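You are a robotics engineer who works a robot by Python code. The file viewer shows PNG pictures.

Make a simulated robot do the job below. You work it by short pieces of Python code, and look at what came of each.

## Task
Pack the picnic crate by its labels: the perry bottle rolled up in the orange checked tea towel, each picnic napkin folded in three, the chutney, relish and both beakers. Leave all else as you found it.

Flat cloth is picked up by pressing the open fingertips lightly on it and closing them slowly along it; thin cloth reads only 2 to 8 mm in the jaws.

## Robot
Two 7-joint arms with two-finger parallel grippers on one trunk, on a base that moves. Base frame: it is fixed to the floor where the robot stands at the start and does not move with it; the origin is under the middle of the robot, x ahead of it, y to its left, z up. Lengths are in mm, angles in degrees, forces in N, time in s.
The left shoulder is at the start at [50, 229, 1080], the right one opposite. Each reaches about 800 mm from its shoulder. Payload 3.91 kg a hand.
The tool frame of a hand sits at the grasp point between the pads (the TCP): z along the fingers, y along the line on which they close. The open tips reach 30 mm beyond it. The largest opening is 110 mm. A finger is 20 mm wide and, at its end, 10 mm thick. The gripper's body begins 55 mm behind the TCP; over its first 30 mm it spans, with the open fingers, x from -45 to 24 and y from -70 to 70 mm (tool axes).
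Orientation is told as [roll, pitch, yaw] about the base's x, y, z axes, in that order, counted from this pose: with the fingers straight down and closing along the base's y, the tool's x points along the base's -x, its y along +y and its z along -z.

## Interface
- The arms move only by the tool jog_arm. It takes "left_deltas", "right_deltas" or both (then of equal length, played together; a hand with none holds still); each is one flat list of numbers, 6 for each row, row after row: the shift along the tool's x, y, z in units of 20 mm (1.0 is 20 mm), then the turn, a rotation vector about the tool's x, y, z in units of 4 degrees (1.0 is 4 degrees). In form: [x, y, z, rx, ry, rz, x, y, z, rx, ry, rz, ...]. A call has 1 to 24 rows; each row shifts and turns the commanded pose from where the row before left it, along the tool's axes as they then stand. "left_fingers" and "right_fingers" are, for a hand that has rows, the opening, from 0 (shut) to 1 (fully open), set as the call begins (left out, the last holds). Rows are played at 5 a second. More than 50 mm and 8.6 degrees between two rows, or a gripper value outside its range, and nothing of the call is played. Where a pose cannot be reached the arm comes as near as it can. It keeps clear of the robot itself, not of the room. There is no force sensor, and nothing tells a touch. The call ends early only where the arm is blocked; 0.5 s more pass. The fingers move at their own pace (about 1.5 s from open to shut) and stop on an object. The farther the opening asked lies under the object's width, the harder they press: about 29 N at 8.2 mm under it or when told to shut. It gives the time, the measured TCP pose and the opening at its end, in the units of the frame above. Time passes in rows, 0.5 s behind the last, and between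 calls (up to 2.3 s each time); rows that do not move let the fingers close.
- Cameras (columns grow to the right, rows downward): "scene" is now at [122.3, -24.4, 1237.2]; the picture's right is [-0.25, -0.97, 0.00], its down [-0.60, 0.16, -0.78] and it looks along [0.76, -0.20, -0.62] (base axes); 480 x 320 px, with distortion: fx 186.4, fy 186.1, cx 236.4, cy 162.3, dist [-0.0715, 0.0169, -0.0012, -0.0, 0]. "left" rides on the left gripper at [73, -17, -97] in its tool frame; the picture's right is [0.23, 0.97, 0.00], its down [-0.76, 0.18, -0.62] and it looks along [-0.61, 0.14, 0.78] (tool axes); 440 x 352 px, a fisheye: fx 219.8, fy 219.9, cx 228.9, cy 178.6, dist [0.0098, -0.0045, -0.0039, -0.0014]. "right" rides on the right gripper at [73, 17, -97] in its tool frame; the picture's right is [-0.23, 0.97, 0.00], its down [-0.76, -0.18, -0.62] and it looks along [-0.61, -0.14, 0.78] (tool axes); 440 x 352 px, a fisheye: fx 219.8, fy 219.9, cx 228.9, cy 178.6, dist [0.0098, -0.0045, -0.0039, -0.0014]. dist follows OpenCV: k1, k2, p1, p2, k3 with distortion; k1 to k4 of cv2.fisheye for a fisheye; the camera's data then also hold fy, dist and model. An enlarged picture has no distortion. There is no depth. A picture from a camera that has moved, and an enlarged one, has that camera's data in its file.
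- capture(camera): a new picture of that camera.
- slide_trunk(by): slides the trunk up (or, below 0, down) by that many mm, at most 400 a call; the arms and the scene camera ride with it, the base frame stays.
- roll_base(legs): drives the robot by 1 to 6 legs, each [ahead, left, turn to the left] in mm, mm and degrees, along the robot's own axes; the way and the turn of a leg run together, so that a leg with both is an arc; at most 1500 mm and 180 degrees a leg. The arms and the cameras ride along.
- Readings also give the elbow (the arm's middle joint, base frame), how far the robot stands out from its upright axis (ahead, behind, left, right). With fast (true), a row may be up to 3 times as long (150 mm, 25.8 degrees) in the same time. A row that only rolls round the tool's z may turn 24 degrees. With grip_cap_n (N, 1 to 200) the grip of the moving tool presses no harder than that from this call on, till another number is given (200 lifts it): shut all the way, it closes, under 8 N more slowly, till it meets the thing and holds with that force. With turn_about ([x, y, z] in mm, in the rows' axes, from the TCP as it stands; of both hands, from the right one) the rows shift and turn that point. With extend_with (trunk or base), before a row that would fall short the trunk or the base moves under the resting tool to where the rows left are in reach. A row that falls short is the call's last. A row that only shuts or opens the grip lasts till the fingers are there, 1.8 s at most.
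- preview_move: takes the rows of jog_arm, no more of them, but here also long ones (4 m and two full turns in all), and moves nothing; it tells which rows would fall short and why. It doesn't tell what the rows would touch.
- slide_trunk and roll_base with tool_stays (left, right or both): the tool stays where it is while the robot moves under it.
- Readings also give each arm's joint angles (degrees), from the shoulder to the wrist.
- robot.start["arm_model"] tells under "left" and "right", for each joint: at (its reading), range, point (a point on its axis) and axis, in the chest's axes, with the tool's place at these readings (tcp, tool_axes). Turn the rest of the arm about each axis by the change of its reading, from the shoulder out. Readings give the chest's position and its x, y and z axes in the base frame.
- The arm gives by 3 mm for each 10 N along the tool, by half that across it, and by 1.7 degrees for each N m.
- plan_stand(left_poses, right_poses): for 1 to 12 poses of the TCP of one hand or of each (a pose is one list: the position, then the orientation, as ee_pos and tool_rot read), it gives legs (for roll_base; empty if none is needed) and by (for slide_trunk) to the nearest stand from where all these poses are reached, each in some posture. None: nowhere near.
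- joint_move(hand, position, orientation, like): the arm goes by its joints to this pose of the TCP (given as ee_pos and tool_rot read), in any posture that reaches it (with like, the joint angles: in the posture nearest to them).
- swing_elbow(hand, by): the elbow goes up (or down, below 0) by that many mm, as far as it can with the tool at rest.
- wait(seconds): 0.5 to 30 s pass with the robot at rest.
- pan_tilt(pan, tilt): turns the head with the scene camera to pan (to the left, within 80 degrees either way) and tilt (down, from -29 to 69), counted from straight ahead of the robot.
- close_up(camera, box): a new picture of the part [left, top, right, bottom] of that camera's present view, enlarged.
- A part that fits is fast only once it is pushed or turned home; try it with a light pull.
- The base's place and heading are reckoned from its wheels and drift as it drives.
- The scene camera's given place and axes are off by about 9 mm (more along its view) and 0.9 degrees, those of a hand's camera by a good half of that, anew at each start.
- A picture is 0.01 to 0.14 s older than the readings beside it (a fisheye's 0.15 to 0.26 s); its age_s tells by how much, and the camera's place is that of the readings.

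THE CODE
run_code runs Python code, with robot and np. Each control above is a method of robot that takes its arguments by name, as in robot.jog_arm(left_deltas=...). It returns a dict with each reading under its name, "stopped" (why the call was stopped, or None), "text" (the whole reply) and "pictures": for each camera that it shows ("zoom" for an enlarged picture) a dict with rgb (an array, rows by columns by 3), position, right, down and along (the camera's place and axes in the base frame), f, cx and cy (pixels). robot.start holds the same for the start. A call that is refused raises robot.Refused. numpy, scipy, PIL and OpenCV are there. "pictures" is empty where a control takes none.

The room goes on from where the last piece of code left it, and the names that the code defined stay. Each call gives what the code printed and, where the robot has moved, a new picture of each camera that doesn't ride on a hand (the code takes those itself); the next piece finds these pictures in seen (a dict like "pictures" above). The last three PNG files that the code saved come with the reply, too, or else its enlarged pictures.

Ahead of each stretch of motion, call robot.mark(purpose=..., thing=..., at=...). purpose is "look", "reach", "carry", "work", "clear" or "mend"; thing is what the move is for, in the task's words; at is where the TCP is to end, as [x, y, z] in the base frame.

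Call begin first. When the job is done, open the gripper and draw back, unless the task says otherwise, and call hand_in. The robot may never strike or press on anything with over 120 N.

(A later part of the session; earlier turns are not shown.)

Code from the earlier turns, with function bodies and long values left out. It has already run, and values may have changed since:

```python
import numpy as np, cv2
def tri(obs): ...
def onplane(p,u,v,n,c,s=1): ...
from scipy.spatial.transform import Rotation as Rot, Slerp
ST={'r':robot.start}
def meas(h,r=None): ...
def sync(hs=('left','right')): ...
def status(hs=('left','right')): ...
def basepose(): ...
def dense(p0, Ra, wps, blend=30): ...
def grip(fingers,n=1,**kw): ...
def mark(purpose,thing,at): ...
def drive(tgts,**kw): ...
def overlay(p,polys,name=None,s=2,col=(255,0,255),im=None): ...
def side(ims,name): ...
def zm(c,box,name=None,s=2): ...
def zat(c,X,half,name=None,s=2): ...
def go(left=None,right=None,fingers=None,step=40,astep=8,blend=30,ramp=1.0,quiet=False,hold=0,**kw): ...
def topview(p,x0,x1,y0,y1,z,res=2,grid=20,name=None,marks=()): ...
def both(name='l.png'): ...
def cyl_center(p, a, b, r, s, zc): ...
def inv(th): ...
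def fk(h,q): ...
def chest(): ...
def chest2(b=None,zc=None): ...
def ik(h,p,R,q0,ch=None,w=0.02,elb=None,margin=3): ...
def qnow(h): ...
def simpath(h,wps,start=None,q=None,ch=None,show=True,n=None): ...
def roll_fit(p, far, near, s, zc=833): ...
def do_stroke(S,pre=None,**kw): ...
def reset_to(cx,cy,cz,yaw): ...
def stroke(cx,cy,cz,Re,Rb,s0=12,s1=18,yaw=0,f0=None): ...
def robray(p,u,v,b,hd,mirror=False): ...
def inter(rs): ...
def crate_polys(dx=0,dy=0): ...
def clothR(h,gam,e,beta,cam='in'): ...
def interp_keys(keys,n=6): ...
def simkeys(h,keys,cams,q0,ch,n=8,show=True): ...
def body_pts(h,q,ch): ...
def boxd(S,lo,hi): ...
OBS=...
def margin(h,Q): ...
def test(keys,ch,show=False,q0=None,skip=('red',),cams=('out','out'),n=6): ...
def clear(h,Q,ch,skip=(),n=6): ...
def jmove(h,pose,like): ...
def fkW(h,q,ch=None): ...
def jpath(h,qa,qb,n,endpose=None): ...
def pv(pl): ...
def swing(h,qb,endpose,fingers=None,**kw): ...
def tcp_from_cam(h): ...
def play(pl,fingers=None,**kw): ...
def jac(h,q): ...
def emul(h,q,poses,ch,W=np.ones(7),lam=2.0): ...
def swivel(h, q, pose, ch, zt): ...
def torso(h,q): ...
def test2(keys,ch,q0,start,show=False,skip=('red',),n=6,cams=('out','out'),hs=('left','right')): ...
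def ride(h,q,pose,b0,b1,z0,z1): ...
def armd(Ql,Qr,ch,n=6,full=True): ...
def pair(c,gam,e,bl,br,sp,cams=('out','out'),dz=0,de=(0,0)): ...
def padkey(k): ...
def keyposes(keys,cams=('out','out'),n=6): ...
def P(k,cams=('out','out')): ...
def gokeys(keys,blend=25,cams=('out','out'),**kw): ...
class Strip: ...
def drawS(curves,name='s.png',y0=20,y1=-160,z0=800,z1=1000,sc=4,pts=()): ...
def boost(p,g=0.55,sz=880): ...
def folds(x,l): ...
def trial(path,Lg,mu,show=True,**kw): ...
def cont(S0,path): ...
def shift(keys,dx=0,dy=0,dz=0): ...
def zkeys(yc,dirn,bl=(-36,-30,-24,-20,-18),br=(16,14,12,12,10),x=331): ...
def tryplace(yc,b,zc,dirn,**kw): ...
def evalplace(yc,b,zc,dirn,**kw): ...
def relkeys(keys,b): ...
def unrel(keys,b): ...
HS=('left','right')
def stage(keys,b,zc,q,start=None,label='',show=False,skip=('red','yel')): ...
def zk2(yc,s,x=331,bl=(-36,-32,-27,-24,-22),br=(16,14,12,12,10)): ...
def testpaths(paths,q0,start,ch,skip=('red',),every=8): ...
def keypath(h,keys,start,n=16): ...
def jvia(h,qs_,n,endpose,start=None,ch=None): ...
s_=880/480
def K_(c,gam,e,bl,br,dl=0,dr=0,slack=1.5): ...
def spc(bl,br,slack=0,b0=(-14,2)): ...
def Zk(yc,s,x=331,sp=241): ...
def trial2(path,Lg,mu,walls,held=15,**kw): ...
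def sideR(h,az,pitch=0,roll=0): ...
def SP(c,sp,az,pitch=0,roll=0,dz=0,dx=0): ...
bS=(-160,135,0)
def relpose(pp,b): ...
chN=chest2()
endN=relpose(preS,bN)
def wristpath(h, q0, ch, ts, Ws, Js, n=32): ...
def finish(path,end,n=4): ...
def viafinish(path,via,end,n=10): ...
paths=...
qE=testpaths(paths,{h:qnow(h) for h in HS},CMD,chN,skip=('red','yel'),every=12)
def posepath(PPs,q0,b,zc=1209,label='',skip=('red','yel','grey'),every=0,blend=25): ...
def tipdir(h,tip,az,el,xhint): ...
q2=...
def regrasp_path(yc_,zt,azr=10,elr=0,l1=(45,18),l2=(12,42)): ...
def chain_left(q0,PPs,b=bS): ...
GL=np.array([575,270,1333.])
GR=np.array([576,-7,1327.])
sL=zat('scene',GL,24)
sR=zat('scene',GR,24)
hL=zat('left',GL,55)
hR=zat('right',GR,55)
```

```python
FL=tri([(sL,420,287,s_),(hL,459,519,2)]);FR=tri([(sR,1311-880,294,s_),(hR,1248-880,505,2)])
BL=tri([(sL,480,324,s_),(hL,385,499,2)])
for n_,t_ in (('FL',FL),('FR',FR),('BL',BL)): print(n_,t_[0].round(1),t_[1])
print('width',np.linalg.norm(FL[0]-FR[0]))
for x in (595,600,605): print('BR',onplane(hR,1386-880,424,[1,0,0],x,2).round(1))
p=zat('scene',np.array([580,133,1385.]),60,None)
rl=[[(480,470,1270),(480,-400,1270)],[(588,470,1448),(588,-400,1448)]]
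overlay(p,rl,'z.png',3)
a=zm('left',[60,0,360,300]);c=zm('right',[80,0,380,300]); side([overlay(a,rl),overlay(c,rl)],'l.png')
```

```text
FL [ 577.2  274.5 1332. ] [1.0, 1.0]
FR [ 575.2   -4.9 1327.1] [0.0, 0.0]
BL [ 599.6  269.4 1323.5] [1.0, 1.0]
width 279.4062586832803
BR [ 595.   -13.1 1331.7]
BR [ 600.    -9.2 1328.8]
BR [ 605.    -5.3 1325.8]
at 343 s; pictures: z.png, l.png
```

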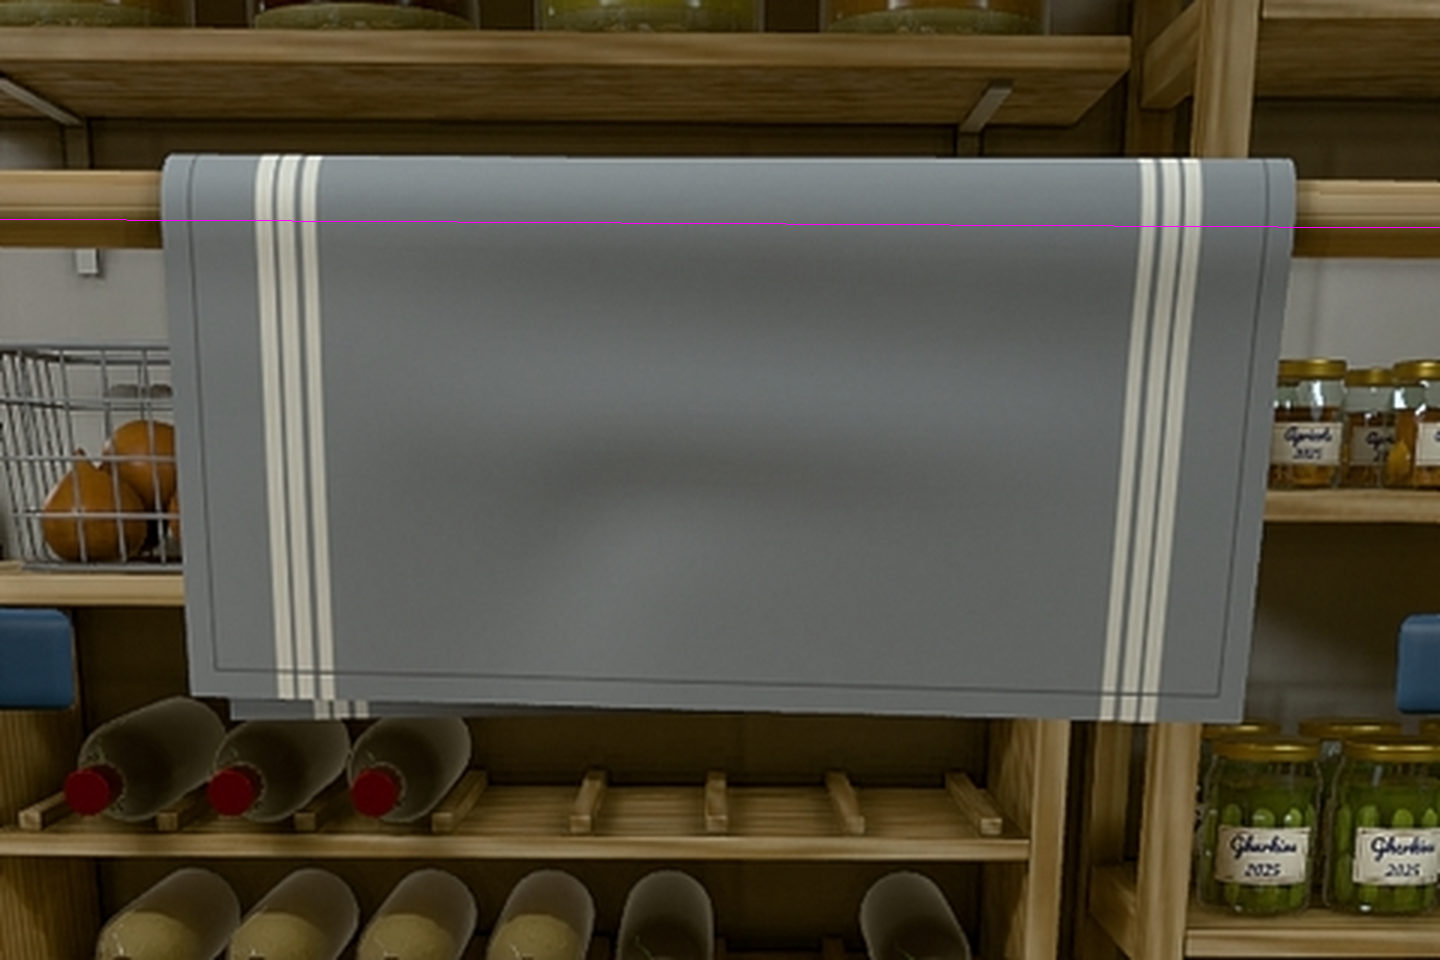

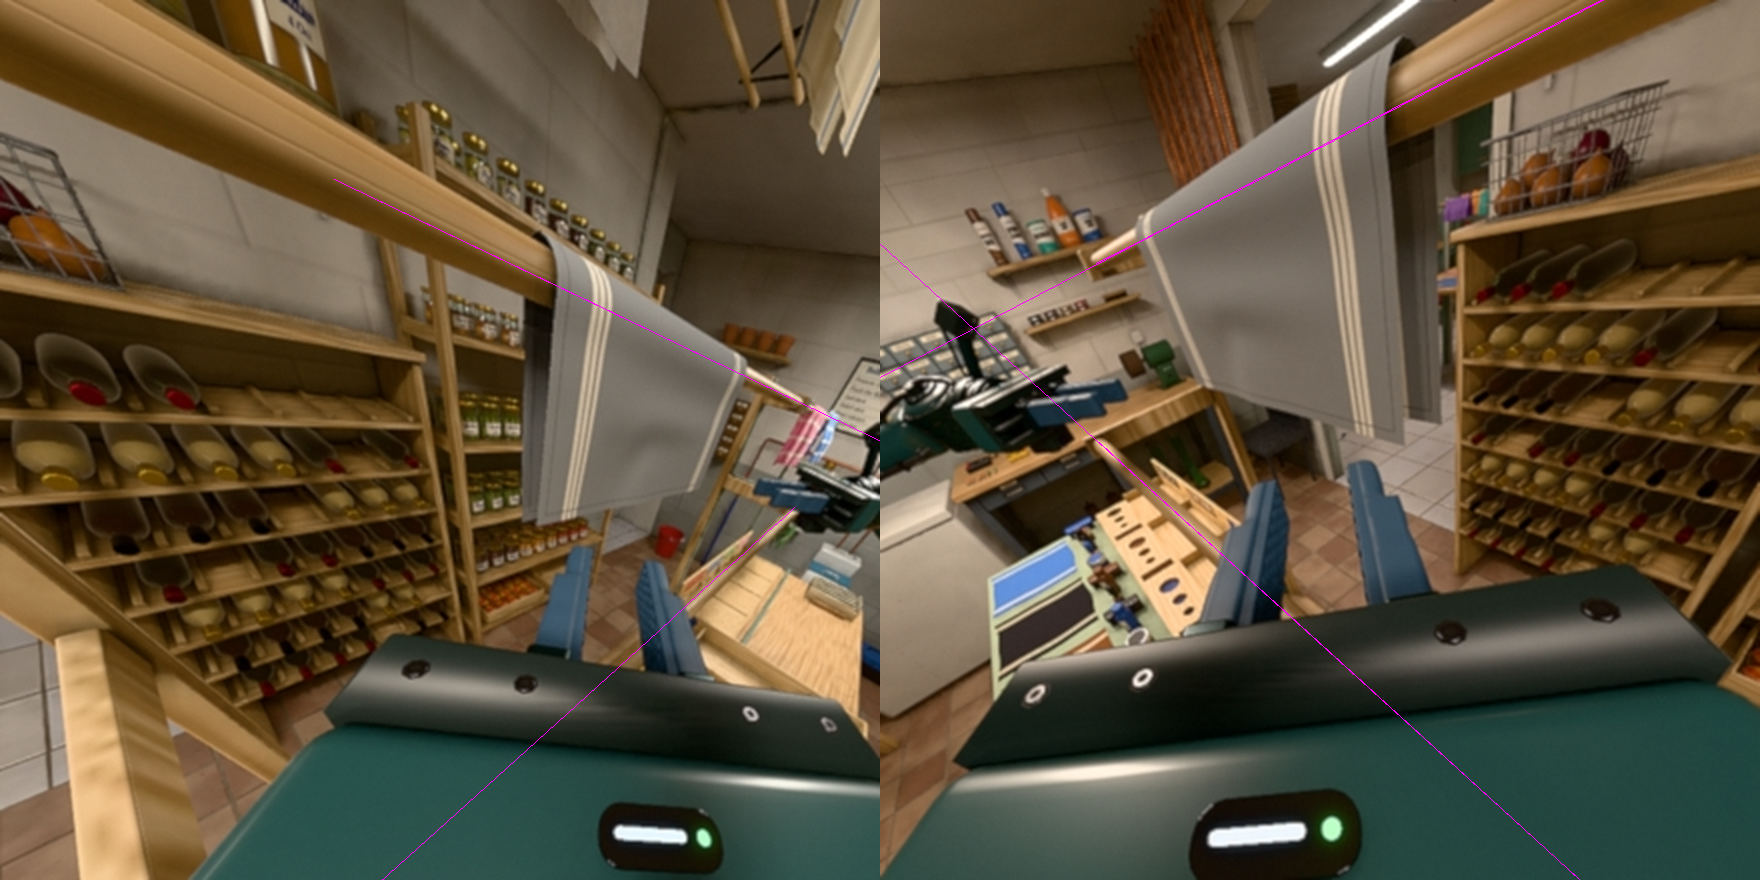

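```python
bS=basepose(); ycG=134.8
def goP(PPs,blend=25,**kw): return go(left=[(*p['left'],blend) for p in PPs],right=[(*p['right'],blend) for p in PPs],**kw)
ap=[SP((570,ycG,1346),322,54,-5,0,5,2),SP((572,ycG,1345),243,54,-5,0,5,2)]
q1=posepath(ap,{h:qnow(h) for h in HS},bS,label='side grasp',blend=14)
mark('reach','grey napkin',(572,ycG,1345))
r=goP(ap,blend=14,step=20,astep=5,hold=1)
both()
tl,tr=[meas(h)[0]+30*meas(h)[1][:,2] for h in HS]; print(tl.round(1),tr.round(1),np.linalg.norm(tl-tr))
```

```text
-- side grasp
left err 0.0 jump 2.0 torso 100 [ 47.  51.  32.  43. 158.  71.  99.] {'rail': (27, 1.5, 16), 'uprail': (38, 6.2, 13)}
   end [ 115.   28. -113.   46.    6.   40.  -72.]
right err 0.0 jump 2.0 torso 105 [ 72.  52.  75.  43. 118.  66. 118.] {'rail': (24, 2.2, 16)}
   end [ 98.  29. -70.  47. -44.  45. -52.]
arms (231, 7.8, (10, 10))
t=344.6 left pos [ 555.9  280.8 1349.3] rpy [ -2.7  85.  123.1] err [ 0.5  0.3 -0.8] [ 0.1 -0.2 -0.2] w 25.7 q [ 113.8   27.2 -110.9   43.9    3.6   41.6  -71.2] elb [ 152.6  492.6 1314.5]
t=344.6 right pos [ 552.   -11.3 1343.8] rpy [  -0.5   85.  -126.3] err [-1.4 -0.4 -1.3] [0.  0.  0.2] w 25.6 q [ 97.9  27.8 -68.7  44.8 -44.6  46.5 -52.4] elb [ 165.5 -221.1 1250.6]
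[ 573.4  256.5 1346.7] [ 569.5   12.9 1341.2] 243.67908241405016
at 345 s; pictures: scene, l.png
```

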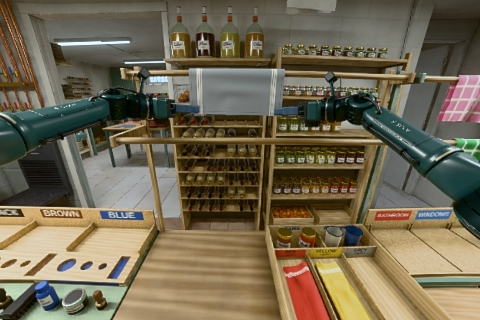

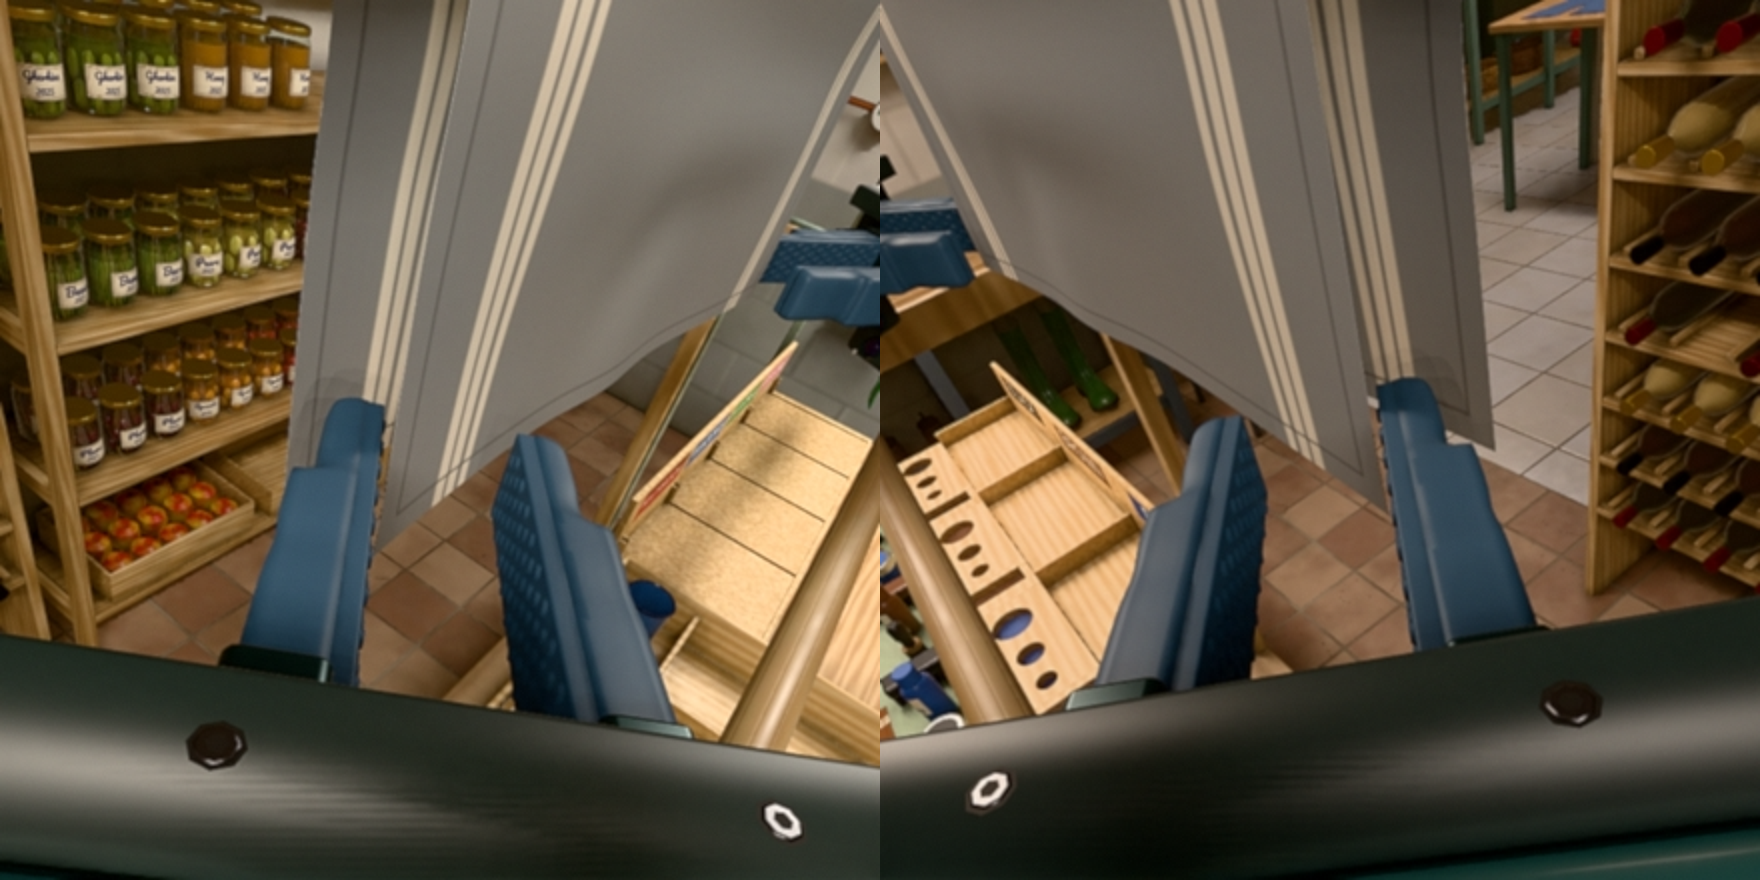

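```python
r=grip({'left':0,'right':0},n=2)
both()
p=zat('scene',np.array([575,133,1370.]),60,'z.png',3)
```

```text
t=345.8 left pos [ 555.9  280.8 1349.3] rpy [ -2.8  85.  123.1] err [ 0.4  0.4 -0.8] [ 0.1 -0.2 -0.1] w 1.6 q [ 113.8   27.2 -110.9   43.9    3.6   41.6  -71.2] elb [ 152.6  492.6 1314.5]
t=345.8 right pos [ 552.   -11.4 1343.6] rpy [  -0.5   85.  -126.6] err [-1.4 -0.5 -1.5] [ 0.   0.  -0.1] w 1.5 q [ 97.9  27.8 -68.7  44.8 -44.6  46.6 -52.4] elb [ 165.5 -221.1 1250.6]
at 346 s; pictures: scene, l.png, z.png
```

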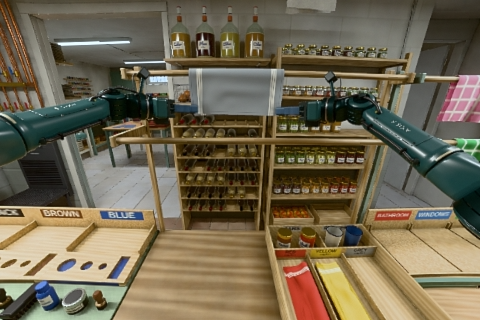

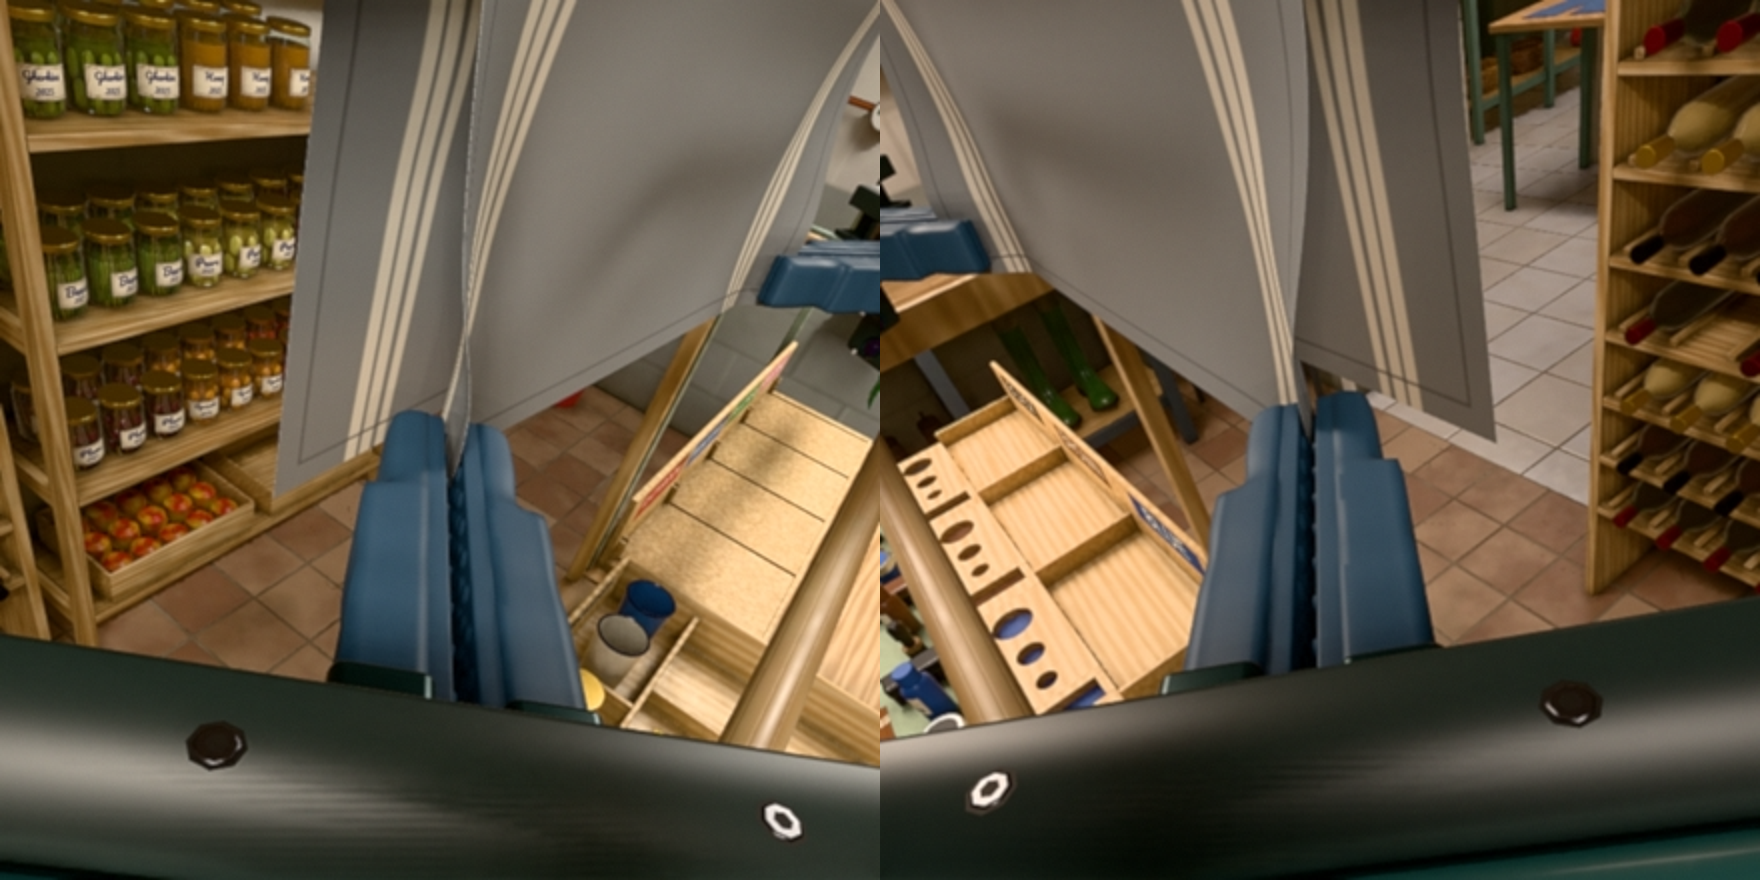

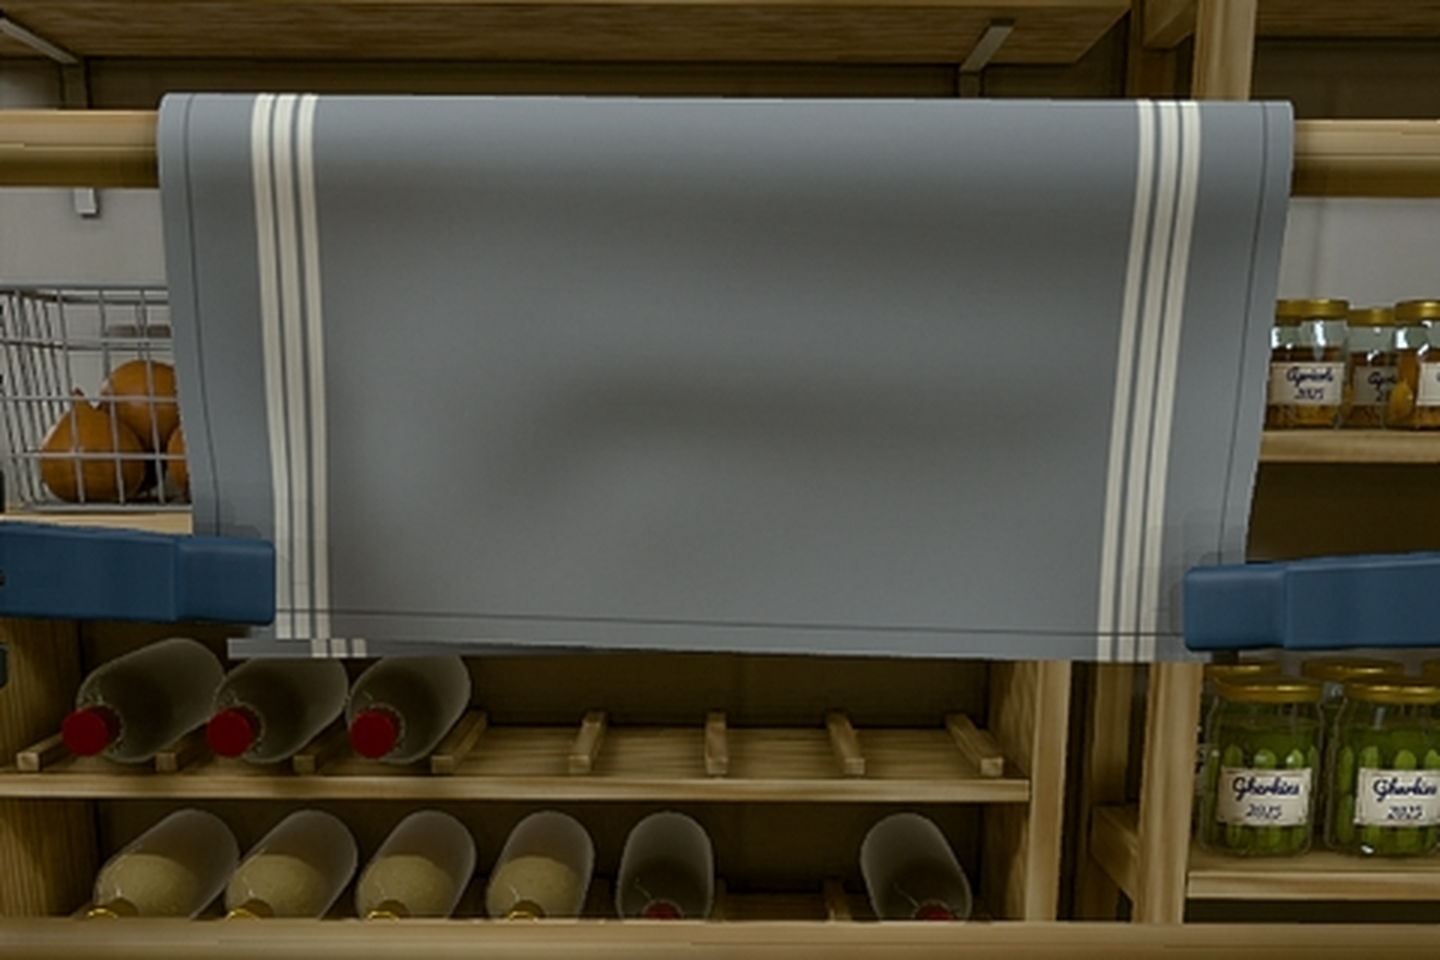

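```python
rh=[SP((500,ycG,1351),242,62,-4,12,2),SP((420,ycG,1338),242,72,0,26),SP((398,ycG,1290),242,74,0,30)]
rh2=[SP((402,ycG,1240),242,73,0,24),SP((428,ycG,1188),242,70,0,12),SP((460,ycG,1157),242,66,0,0)]
q2=posepath(rh+rh2,{h:qnow(h) for h in HS},bS,label='rehang')
mark('carry','grey napkin',(460,ycG,1157))
r=goP(rh,step=20,astep=5,hold=2)
p=zat('scene',np.array([470,133,1250.]),90,'z.png',3)
both()
```

```text
-- rehang
left err 0.0 jump 1.0 torso 100 [ 46.  51.  30.  43. 150.  65.  66.] {'rail': (26, 11.5, 25), 'uprail': (38, 0.0, 13)}
   end [  90.   50.  -99.   81.   14.   36. -106.]
right err 0.0 jump 1.0 torso 104 [ 70.  52.  76.  44. 119.  59.  96.] {'rail': (26, 11.5, 31), 'uprail': (39, 0.0, 13)}
   end [ 63.  47. -58.  81. -30.  40. -76.]
arms (231, 0.8, (10, 10))
t=348.5 left pos [ 390.8  286.4 1296.4] rpy [ 73.6  60.1 179.6] err [-0.1  1.8  2.3] [ 0.2 -0.1 -0.1] w 1.6 q [ 123.4   50.3 -119.2   83.6    9.9   48.6  -54. ] elb [  74.9  593.1 1313.4]
t=348.5 right pos [ 391.   -16.1 1293.2] rpy [ -73.8   60.1 -179.9] err [ 0.2 -1.1 -0.9] [-0.1 -0.1 -0.1] w 1.5 q [ 90.9  51.9 -70.1  83.1 -30.   52.9 -27.7] elb [  95.  -325.5 1218.3]
at 350 s; pictures: scene, z.png, l.png
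```

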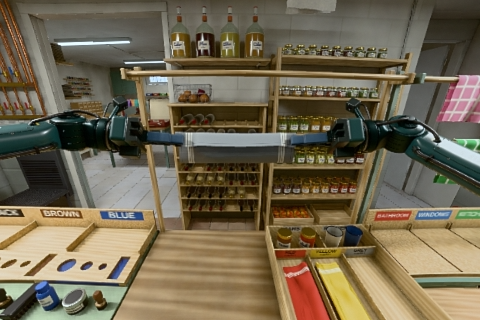

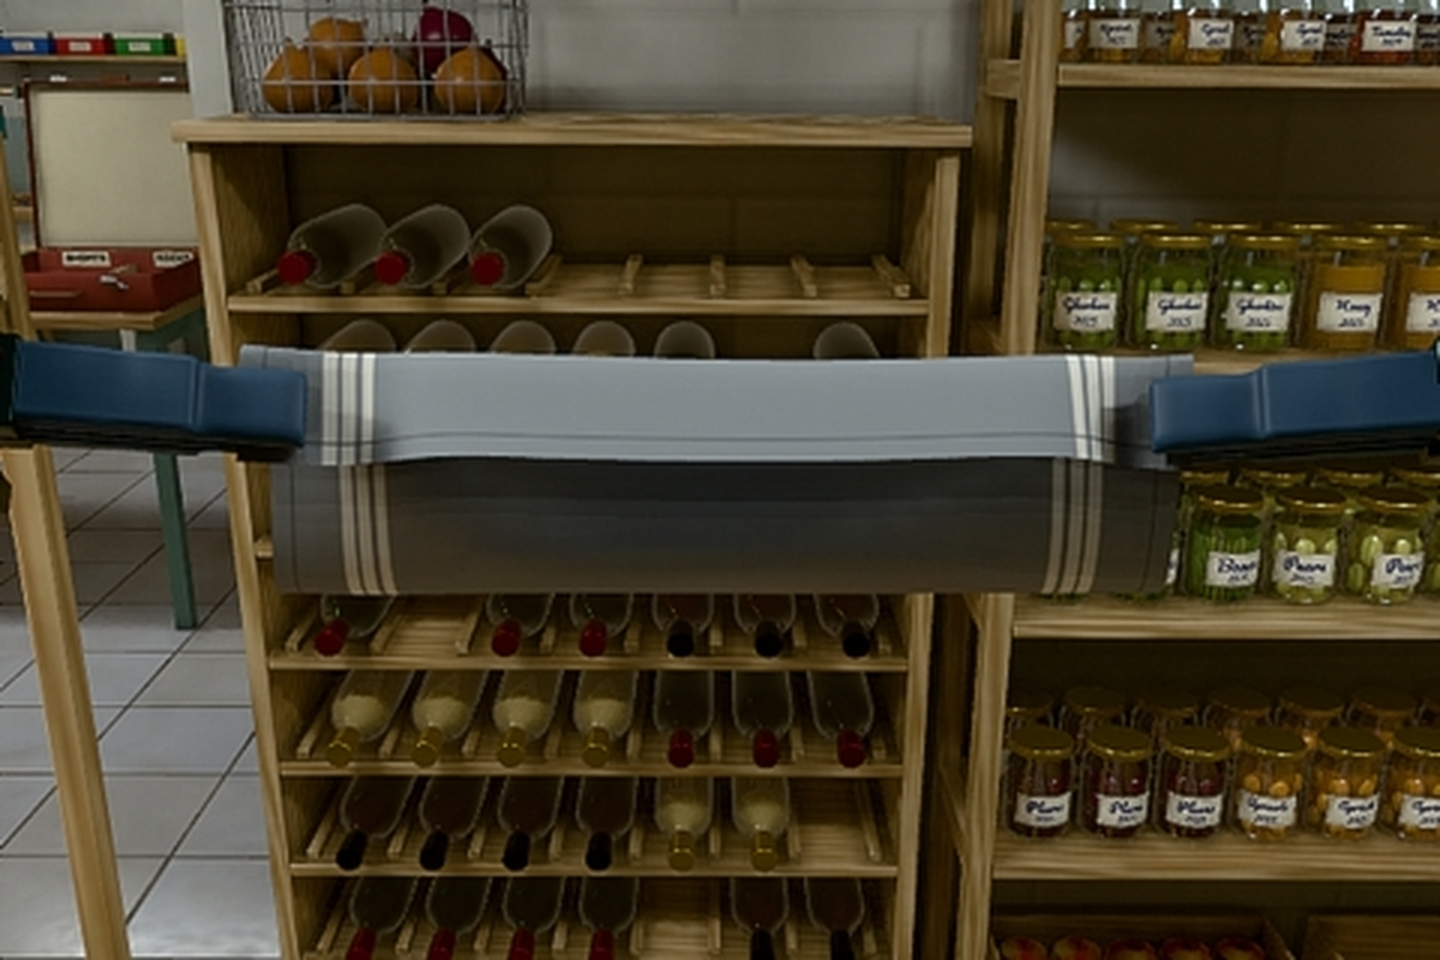

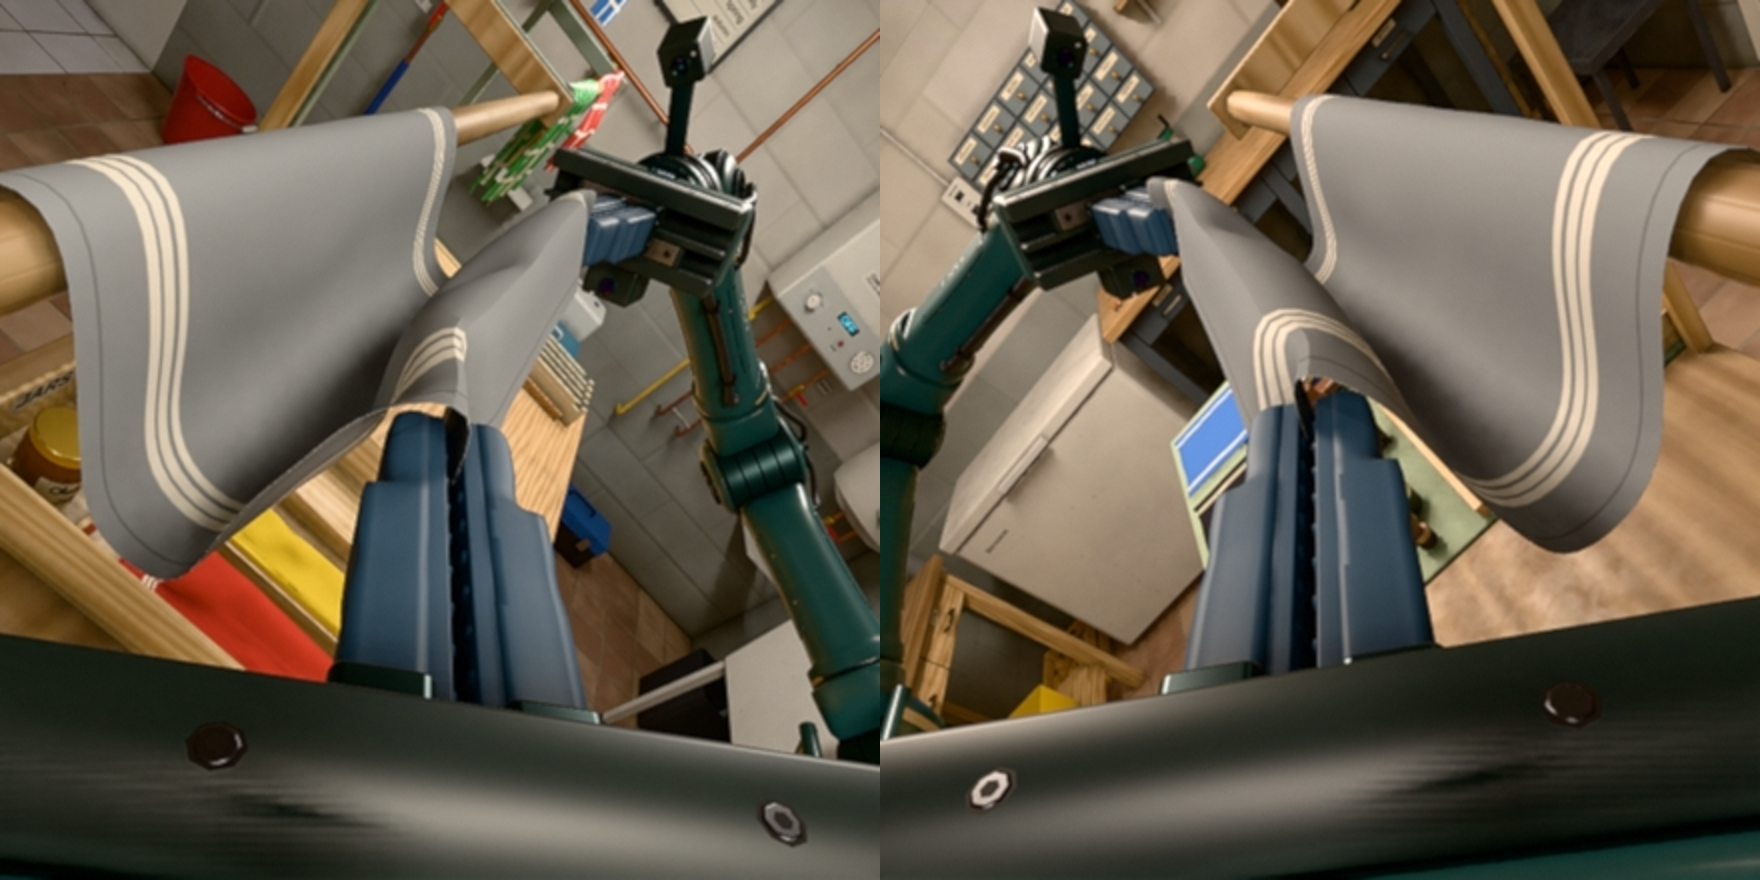

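```python
a=zat('left',np.array([470,274,1255.]),95,None);c=zat('right',np.array([470,-5,1255.]),95,None)
side([overlay(a,rl),overlay(c,rl)],'l.png')
b=zat('scene',np.array([470,250,1250.]),30,None);b2=zat('scene',np.array([470,20,1250.]),30,None);side([boost(b),boost(b2)],'z.png')
```

```text
at 350 s; pictures: l.png, z.png
```

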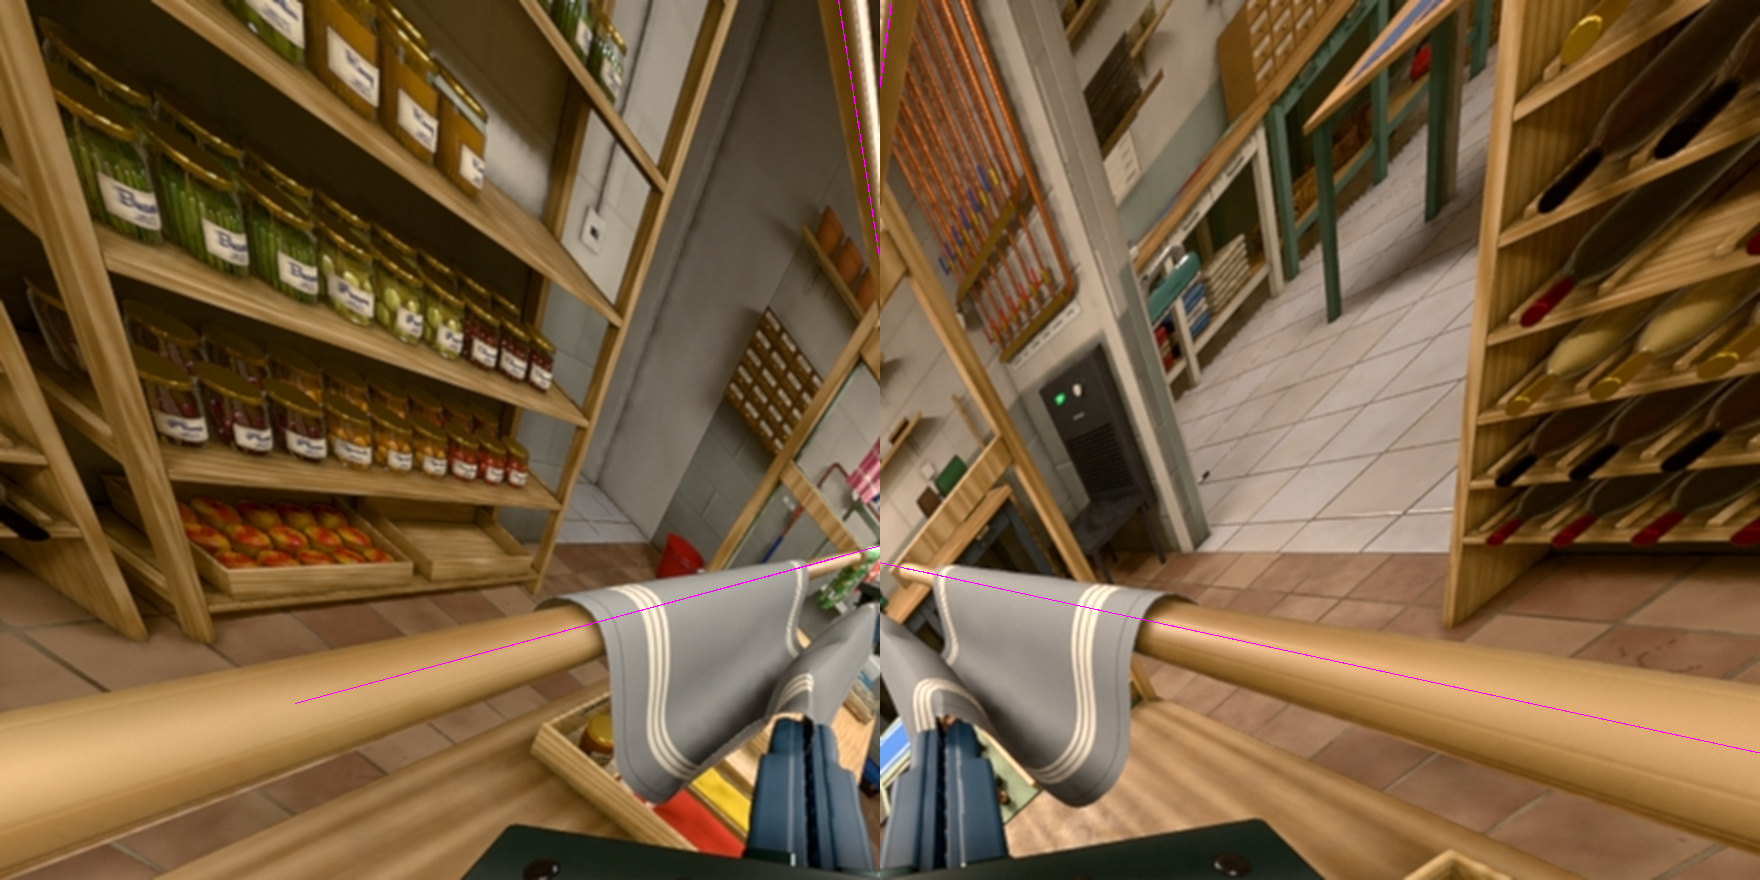

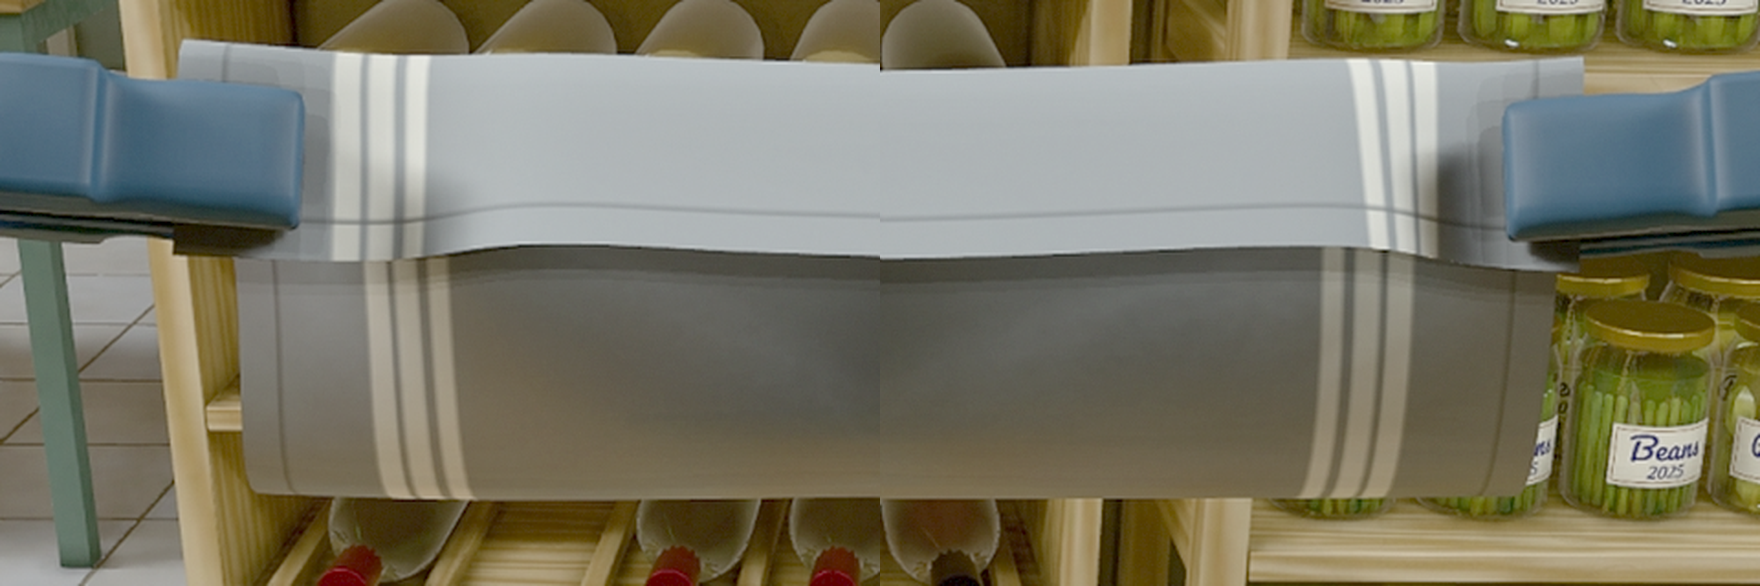

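```python
pl2=np.array([onplane(a,*uv,[0,1,0],274.5,2) for uv in [(533,609),(560,598),(590,612),(605,650),(615,740),(630,790),(660,805),(700,780),(750,735),(780,715),(806,716)]])
print(pl2.round(),np.cumsum(np.linalg.norm(np.diff(pl2,axis=0),axis=1)).round())
pr2=np.array([onplane(c,u-880,v,[0,1,0],-5,2) for u,v in [(1197,603),(1165,596),(1143,612),(1132,660),(1130,740),(1115,790),(1080,808),(1030,780),(990,740),(960,717),(942,715)]])
print(pr2.round(),np.cumsum(np.linalg.norm(np.diff(pr2,axis=0),axis=1)).round())
print(onplane(b,250,492,[0,1,0],274.5,880/480),onplane(b2,1522-880,495,[0,1,0],-5,880/480))
a2=zat('left',np.array([485,274,1262.]),35,None);c2=zat('right',np.array([485,-5,1262.]),35,None)
side([boost(a2,0.8),boost(c2,0.8)],'l.png')
```

```text
[[ 494.  274. 1264.]
 [ 487.  274. 1276.]
 [ 477.  274. 1280.]
 [ 468.  274. 1273.]
 [ 449.  274. 1242.]
 [ 433.  274. 1224.]
 [ 419.  274. 1229.]
 [ 414.  274. 1257.]
 [ 413.  274. 1289.]
 [ 411.  274. 1304.]
 [ 405.  274. 1310.]] [ 13.  24.  36.  72.  97. 112. 140. 172. 187. 196.]
[[ 490.   -5. 1269.]
 [ 482.   -5. 1280.]
 [ 474.   -5. 1281.]
 [ 465.   -5. 1270.]
 [ 450.   -5. 1242.]
 [ 434.   -5. 1226.]
 [ 419.   -5. 1232.]
 [ 412.   -5. 1262.]
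 [ 413.   -5. 1288.]
 [ 411.   -5. 1303.]
 [ 407.   -5. 1308.]] [ 14.  22.  36.  68.  91. 108. 139. 165. 180. 186.]
[ 421.8  274.5 1229.4] [ 418.6   -5.  1230.6]
at 350 s; pictures: l.png
```

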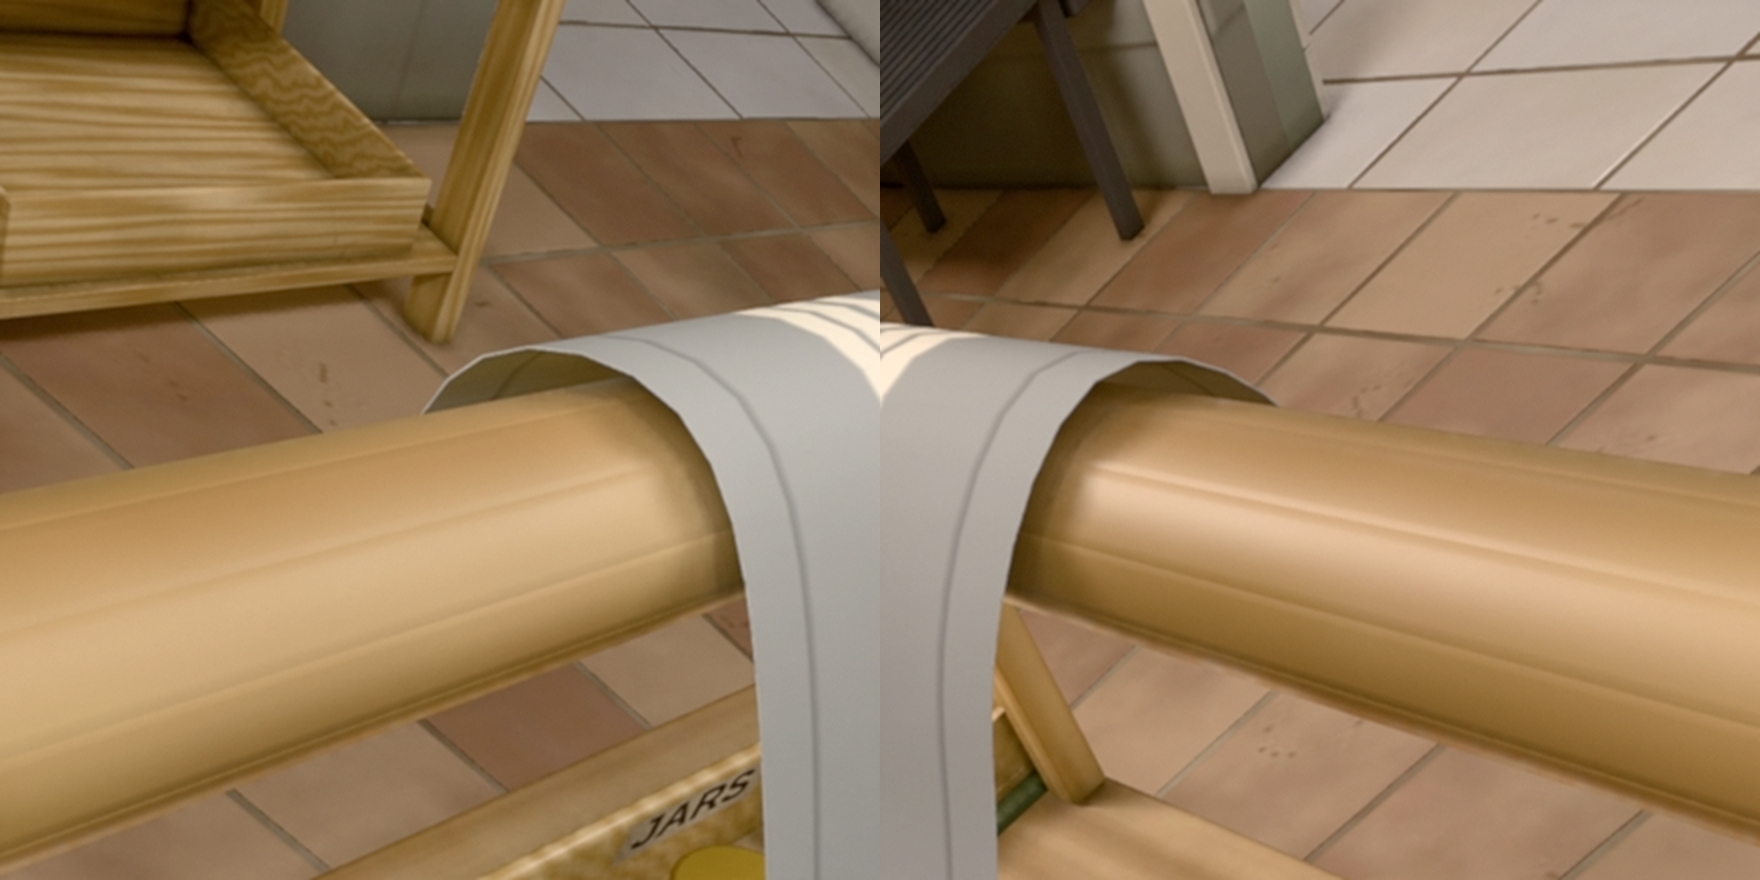

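```python
def SP2(c,sp,az,pitch=0,roll=0):
    out={}
    for h,s in (('left',1),('right',-1)):
        R=sideR(h,az,pitch,0); R=Rot.from_rotvec(np.radians(-s*roll)*R[:,2]).as_matrix()@R; out[h]=(np.array(c,float)+[0,s*sp/2,0]-30*R[:,2],R)
    return out
print(SP2((0,0,0),0,70,0,40)['left'][1].round(2))
OBS['uprail']=([578,-430,1441],[598,470,1460])
fb=[SP2((425,ycG,1385),242,72,2,48),SP2((480,ycG,1432),242,68,8,58),SP2((503,ycG,1425),242,67,8,58),SP2((500,ycG,1385),242,68,4,58)]
ar=[SP2((435,ycG,1378),242,73,-2,58),SP2((388,ycG,1325),242,75,-4,52),SP2((380,ycG,1250),242,75,-4,36),SP2((412,ycG,1188),242,71,-2,16),SP2((460,ycG,1157),242,66,0,0)]
q2=posepath(fb+ar,{h:qnow(h) for h in HS},bS,label='feed back',every=16)
```

```text
[[ 0.6 -0.7  0.3]
 [ 0.2 -0.3 -0.9]
 [ 0.8  0.6 -0. ]]
-- feed back
left err 0.0 jump 2.0 torso 110 [ 41.  57.  24.  51. 136.  64.  65.] {'rail': (27, 0.0, 25)}
    [ 124.   49. -119.   82.   13.   49.  -50.] [ 400.  286. 1320.] [ 0.3 -1.  -0.1]
    [ 126.   44. -117.   73.   23.   47.  -34.] [ 429.  284. 1394.] [ 0.3 -0.9  0.1]
    [ 123.   36. -116.   59.   27.   48.  -27.] [ 473.  283. 1425.] [ 0.4 -0.9  0.1]
    [ 120.   34. -116.   55.   27.   50.  -27.] [ 490.  283. 1410.] [ 0.4 -0.9  0.1]
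    [ 122.   37. -119.   61.   24.   50.  -27.] [ 471.  284. 1382.] [ 0.4 -0.9  0. ]
    [ 129.   45. -122.   76.   20.   50.  -26.] [ 415.  285. 1365.] [ 0.3 -1.  -0. ]
    [ 126.   53. -122.   90.   16.   45.  -39.] [ 378.  285. 1308.] [ 0.3 -1.  -0.1]
    [ 114.   56. -116.   93.   15.   40.  -65.] [ 380.  285. 1237.] [ 0.3 -1.  -0.1]
    [  99.   54. -107.   89.   16.   37.  -92.] [ 413.  284. 1182.] [ 0.3 -0.9 -0. ]
   end [  91.   50. -101.   81.   16.   36. -107.]
right err 0.0 jump 2.0 torso 115 [ 69.  58.  73.  51. 134.  62.  95.] {'rail': (26, 0.0, 31)}
    [ 92.  51. -70.  81. -28.  52. -23.] [ 400.  -14. 1319.] [ 0.3  1.  -0.1]
    [ 98.  46. -70.  72. -23.  48.  -7.] [ 429.  -14. 1394.] [0.3 0.9 0.1]
    [101.  37. -70.  58. -21.  48.  -3.] [ 473.  -14. 1425.] [0.4 0.9 0.1]
    [100.  35. -70.  54. -21.  50.  -5.] [ 490.  -14. 1410.] [0.4 0.9 0.1]
    [ 99.  39. -73.  60. -22.  51.  -3.] [ 471.  -14. 1382.] [0.4 0.9 0. ]
    [100.  48. -74.  75. -24.  51.   0.] [ 415.  -15. 1365.] [ 0.3  1.  -0. ]
    [ 92.  56. -72.  89. -24.  47. -11.] [ 378.  -15. 1308.] [ 0.3  1.  -0.1]
    [ 79.  57. -68.  93. -25.  43. -36.] [ 380.  -15. 1237.] [ 0.3  1.  -0.1]
    [ 68.  53. -62.  88. -27.  40. -61.] [ 413.  -14. 1182.] [ 0.3  0.9 -0. ]
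   end [ 64.  47. -58.  81. -30.  39. -77.]
arms (232, 4.0, (10, 10))
at 350 s; pictures: none, as the robot has not moved
```

```python
mark('mend','grey napkin',(500,ycG,1385))
r=goP(fb,blend=20,step=22,astep=6,hold=2)
p=zat('scene',np.array([490,133,1260.]),90,'z.png',3)
a=zat('left',np.array([490,274,1290.]),70,None);c=zat('right',np.array([490,-5,1290.]),70,None);side([overlay(a,rl),overlay(c,rl)],'l.png')
```

```text
t=352.9 left pos [ 489.   282.1 1383.2] rpy [  94.9   31.9 -155.6] err [ 0.2 -1.4  0.3] [-0.1 -0.1 -0.2] w 1.6 q [ 119.7   33.8 -118.1   54.2   26.2   52.   -27.5] elb [ 125.5  523.4 1327.1]
t=352.9 right pos [ 487.4  -14.5 1381.3] rpy [-95.   32.2 155.2] err [-1.4 -0.5 -1.6] [ 0.1 -0.4 -0.2] w 1.5 q [ 98.1  35.2 -69.7  54.2 -23.9  52.   -4.7] elb [ 148.7 -254.5 1250.9]
at 353 s; pictures: scene, z.png, l.png
```

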